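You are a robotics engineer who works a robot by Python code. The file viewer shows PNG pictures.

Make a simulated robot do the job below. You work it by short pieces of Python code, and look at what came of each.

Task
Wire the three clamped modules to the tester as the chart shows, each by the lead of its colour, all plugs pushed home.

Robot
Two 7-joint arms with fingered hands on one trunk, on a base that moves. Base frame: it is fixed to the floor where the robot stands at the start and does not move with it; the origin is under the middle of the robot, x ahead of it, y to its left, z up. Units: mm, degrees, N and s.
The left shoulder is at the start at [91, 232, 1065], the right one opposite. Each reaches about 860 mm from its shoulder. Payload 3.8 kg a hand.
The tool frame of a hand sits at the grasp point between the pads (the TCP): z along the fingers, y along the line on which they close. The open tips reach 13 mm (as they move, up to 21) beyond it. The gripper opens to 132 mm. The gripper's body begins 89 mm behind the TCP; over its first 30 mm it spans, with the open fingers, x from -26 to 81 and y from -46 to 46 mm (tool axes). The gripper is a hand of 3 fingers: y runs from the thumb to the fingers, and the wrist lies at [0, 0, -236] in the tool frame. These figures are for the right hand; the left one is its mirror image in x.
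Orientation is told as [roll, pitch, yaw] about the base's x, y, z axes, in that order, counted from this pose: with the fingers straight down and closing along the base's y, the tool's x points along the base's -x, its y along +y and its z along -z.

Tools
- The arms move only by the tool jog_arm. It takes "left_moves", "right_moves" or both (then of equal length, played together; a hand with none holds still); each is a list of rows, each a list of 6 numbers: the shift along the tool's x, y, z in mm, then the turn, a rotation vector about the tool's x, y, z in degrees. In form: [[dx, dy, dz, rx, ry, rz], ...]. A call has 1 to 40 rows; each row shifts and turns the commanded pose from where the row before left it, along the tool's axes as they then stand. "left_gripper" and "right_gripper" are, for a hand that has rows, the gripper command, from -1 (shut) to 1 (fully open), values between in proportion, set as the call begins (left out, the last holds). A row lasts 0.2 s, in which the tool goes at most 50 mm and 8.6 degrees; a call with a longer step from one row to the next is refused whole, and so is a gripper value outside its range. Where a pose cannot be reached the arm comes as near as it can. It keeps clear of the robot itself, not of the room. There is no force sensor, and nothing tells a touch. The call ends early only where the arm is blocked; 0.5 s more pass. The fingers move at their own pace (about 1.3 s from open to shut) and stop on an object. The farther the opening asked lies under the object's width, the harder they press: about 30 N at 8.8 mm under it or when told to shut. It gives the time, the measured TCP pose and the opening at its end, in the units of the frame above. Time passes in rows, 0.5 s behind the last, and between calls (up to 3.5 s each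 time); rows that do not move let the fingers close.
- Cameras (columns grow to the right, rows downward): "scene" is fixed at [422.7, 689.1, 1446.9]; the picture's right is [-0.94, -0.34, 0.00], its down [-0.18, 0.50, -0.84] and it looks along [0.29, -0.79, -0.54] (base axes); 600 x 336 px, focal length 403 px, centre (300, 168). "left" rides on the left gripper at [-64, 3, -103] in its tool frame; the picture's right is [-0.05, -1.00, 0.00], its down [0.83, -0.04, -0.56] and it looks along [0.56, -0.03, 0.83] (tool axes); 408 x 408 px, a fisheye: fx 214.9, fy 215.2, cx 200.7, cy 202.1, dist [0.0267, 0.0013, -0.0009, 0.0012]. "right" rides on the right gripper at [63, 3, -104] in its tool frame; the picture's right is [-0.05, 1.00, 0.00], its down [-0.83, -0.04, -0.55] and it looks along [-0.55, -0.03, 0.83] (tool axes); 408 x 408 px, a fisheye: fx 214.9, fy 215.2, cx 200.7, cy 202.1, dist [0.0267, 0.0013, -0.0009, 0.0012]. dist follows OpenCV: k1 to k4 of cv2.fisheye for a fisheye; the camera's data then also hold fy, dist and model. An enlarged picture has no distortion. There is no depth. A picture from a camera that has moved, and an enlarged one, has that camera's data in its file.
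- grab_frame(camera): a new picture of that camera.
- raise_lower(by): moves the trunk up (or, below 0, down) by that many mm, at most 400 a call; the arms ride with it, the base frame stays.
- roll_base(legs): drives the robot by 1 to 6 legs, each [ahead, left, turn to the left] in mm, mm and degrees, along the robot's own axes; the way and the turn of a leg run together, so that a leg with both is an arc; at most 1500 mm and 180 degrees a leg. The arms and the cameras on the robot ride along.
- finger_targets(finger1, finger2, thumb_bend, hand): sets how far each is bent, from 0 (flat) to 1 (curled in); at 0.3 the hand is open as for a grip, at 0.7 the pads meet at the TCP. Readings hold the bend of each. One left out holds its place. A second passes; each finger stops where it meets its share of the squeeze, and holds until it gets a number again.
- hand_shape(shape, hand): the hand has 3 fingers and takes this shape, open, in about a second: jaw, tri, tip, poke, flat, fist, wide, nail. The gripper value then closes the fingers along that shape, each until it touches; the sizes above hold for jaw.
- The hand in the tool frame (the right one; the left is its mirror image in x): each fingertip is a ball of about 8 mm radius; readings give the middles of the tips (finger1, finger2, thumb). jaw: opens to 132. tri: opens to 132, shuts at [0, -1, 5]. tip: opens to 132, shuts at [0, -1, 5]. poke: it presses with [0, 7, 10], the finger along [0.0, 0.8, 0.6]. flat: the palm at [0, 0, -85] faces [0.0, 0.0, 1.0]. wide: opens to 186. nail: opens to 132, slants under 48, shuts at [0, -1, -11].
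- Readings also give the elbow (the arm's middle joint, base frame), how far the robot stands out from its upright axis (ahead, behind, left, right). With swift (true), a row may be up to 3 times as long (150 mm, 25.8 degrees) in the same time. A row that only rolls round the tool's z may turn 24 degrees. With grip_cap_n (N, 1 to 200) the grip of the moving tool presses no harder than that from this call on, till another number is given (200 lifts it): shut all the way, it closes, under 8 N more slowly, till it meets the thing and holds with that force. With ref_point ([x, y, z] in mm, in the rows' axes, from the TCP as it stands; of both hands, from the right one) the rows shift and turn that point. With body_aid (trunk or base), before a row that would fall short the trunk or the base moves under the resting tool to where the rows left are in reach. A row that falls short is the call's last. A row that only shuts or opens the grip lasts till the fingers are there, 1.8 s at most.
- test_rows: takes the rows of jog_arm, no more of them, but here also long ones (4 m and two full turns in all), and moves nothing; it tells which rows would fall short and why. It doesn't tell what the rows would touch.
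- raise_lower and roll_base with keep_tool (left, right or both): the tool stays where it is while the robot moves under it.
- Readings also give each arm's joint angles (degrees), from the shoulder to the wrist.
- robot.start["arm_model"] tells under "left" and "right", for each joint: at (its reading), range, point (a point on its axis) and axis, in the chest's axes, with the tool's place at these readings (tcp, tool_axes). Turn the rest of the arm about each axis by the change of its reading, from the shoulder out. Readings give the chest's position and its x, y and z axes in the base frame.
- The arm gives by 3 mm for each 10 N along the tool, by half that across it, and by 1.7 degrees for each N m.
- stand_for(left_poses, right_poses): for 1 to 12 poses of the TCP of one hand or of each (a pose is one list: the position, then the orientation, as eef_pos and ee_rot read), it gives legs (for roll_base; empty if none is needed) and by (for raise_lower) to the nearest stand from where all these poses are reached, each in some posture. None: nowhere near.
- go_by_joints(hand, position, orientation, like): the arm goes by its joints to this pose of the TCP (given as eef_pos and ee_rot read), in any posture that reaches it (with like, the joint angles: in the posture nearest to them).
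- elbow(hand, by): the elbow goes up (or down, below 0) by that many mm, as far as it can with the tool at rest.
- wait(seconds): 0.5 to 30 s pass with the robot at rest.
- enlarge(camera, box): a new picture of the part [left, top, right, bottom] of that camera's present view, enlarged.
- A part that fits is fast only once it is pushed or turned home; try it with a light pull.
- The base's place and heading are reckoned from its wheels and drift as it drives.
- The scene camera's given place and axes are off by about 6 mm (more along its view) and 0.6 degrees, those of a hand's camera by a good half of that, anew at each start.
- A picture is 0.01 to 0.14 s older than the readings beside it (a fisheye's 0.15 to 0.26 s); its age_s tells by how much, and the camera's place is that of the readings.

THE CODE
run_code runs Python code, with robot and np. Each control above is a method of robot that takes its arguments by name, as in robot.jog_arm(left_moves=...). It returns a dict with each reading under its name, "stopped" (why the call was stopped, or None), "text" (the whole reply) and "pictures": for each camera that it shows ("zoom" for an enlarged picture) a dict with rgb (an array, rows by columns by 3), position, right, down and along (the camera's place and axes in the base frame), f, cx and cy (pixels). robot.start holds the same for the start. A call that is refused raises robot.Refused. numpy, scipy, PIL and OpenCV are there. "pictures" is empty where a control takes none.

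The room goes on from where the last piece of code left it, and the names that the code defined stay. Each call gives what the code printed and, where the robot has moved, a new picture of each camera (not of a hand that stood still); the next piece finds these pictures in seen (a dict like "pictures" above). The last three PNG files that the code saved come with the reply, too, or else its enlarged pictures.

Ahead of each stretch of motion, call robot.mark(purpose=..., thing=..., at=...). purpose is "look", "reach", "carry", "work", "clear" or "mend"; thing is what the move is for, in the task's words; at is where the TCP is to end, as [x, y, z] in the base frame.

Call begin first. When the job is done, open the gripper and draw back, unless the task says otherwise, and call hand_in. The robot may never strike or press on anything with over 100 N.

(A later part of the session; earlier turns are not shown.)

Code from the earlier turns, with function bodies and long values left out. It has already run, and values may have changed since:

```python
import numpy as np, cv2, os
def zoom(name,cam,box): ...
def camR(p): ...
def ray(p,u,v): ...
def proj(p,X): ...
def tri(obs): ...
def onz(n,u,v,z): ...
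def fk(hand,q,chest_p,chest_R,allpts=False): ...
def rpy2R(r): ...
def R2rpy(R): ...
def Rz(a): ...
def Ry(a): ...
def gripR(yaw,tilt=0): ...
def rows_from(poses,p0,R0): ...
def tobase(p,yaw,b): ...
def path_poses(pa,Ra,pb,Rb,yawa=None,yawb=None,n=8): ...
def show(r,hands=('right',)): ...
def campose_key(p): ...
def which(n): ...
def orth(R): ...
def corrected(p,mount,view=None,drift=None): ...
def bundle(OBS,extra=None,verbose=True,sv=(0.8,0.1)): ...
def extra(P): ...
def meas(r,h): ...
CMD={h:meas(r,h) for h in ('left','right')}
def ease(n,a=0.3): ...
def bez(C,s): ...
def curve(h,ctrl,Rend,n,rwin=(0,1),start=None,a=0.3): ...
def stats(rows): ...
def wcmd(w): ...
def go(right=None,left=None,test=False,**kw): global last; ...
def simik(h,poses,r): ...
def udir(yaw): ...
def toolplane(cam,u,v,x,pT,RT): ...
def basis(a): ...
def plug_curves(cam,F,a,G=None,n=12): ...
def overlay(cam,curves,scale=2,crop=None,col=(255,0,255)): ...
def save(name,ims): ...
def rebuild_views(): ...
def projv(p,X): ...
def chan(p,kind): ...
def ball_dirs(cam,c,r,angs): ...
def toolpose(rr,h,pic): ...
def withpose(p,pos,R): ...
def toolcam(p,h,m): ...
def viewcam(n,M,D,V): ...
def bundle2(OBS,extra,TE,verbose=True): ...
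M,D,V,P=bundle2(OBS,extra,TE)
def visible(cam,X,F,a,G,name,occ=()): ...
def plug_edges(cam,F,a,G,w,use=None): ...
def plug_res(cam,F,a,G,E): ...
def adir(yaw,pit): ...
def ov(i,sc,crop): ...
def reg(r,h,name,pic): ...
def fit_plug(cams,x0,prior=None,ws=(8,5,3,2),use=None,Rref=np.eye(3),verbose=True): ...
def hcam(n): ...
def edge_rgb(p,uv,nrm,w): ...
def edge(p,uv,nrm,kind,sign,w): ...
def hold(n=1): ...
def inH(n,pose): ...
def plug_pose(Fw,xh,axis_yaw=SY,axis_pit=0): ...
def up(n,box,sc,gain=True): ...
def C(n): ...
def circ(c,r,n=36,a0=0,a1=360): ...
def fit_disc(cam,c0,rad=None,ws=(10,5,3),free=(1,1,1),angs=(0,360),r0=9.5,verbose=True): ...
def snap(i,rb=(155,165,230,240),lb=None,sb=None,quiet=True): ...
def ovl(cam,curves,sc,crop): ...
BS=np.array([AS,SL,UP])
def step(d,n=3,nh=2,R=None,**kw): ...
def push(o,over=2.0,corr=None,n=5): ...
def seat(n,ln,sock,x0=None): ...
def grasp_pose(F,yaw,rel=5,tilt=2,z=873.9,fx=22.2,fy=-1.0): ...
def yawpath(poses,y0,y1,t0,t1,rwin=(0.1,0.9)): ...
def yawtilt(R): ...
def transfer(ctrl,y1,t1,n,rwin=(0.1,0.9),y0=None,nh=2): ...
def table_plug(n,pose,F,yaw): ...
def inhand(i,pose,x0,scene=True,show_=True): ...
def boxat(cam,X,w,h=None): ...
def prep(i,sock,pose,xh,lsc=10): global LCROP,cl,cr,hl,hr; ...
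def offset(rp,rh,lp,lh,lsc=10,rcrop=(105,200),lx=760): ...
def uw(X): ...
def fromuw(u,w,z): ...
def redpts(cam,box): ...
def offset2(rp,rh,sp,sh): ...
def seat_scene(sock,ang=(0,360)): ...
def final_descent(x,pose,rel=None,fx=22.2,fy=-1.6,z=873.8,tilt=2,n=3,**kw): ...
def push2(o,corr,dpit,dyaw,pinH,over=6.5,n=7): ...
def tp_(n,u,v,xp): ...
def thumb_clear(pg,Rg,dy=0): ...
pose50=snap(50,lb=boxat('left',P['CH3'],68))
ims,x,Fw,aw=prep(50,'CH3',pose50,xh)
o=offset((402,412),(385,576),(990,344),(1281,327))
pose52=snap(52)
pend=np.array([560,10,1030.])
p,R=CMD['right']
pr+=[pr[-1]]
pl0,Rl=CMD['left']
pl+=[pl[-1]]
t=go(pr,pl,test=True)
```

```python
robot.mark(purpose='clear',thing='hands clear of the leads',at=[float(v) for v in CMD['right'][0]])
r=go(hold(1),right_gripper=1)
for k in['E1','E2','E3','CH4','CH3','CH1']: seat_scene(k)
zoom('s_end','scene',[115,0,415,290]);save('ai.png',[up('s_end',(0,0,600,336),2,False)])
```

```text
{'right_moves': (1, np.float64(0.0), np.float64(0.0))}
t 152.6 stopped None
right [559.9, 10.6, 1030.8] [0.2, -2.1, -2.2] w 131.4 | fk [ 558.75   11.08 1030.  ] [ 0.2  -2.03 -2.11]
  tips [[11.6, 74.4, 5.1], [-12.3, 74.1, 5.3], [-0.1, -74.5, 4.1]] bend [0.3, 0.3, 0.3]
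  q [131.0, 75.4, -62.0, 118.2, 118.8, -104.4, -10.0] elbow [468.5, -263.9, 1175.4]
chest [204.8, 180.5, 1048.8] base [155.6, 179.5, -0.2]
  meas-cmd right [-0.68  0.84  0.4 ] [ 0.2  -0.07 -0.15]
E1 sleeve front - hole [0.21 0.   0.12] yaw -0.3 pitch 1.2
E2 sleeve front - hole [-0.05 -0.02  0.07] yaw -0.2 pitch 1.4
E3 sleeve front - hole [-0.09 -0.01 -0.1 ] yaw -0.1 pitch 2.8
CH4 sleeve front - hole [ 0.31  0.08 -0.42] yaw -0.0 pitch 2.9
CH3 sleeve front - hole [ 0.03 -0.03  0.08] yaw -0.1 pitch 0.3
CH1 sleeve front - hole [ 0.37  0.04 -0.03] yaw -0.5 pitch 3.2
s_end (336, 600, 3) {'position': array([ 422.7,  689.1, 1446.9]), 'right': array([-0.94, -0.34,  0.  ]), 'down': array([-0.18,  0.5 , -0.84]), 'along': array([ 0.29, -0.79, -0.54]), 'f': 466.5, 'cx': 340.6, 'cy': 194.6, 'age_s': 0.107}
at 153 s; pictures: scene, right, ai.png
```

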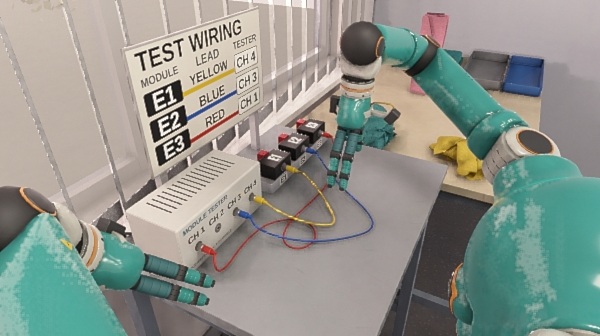

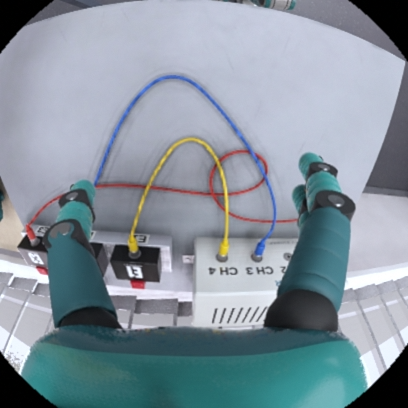

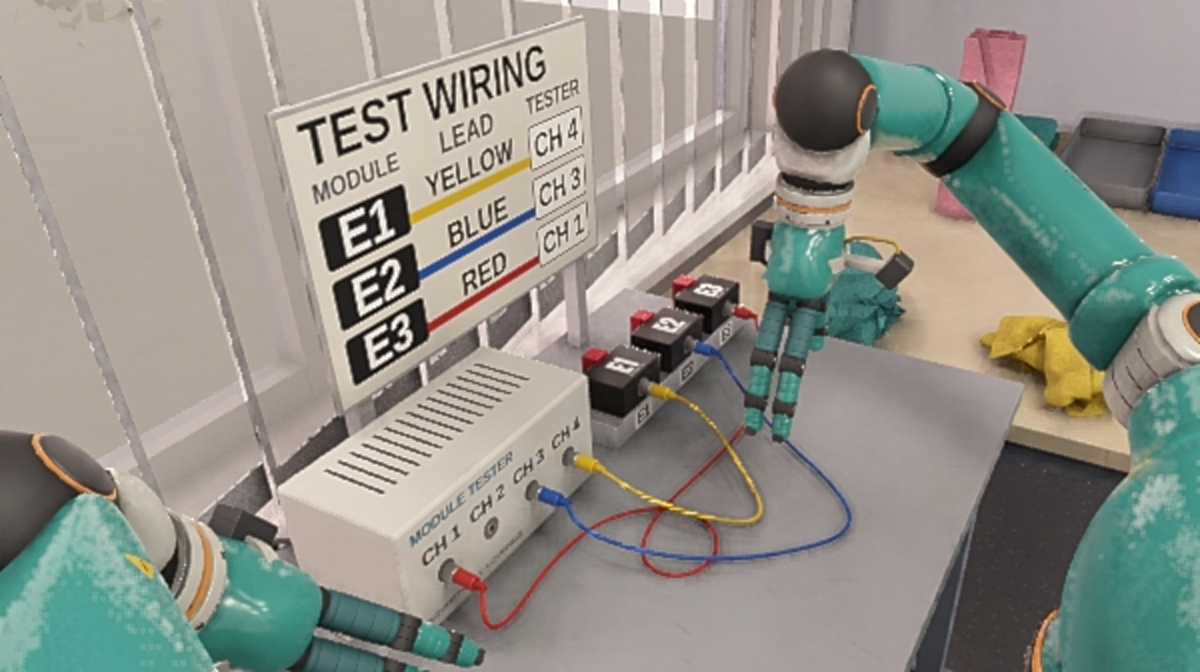

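Request:
hand_in()

```text
Handed in.
```

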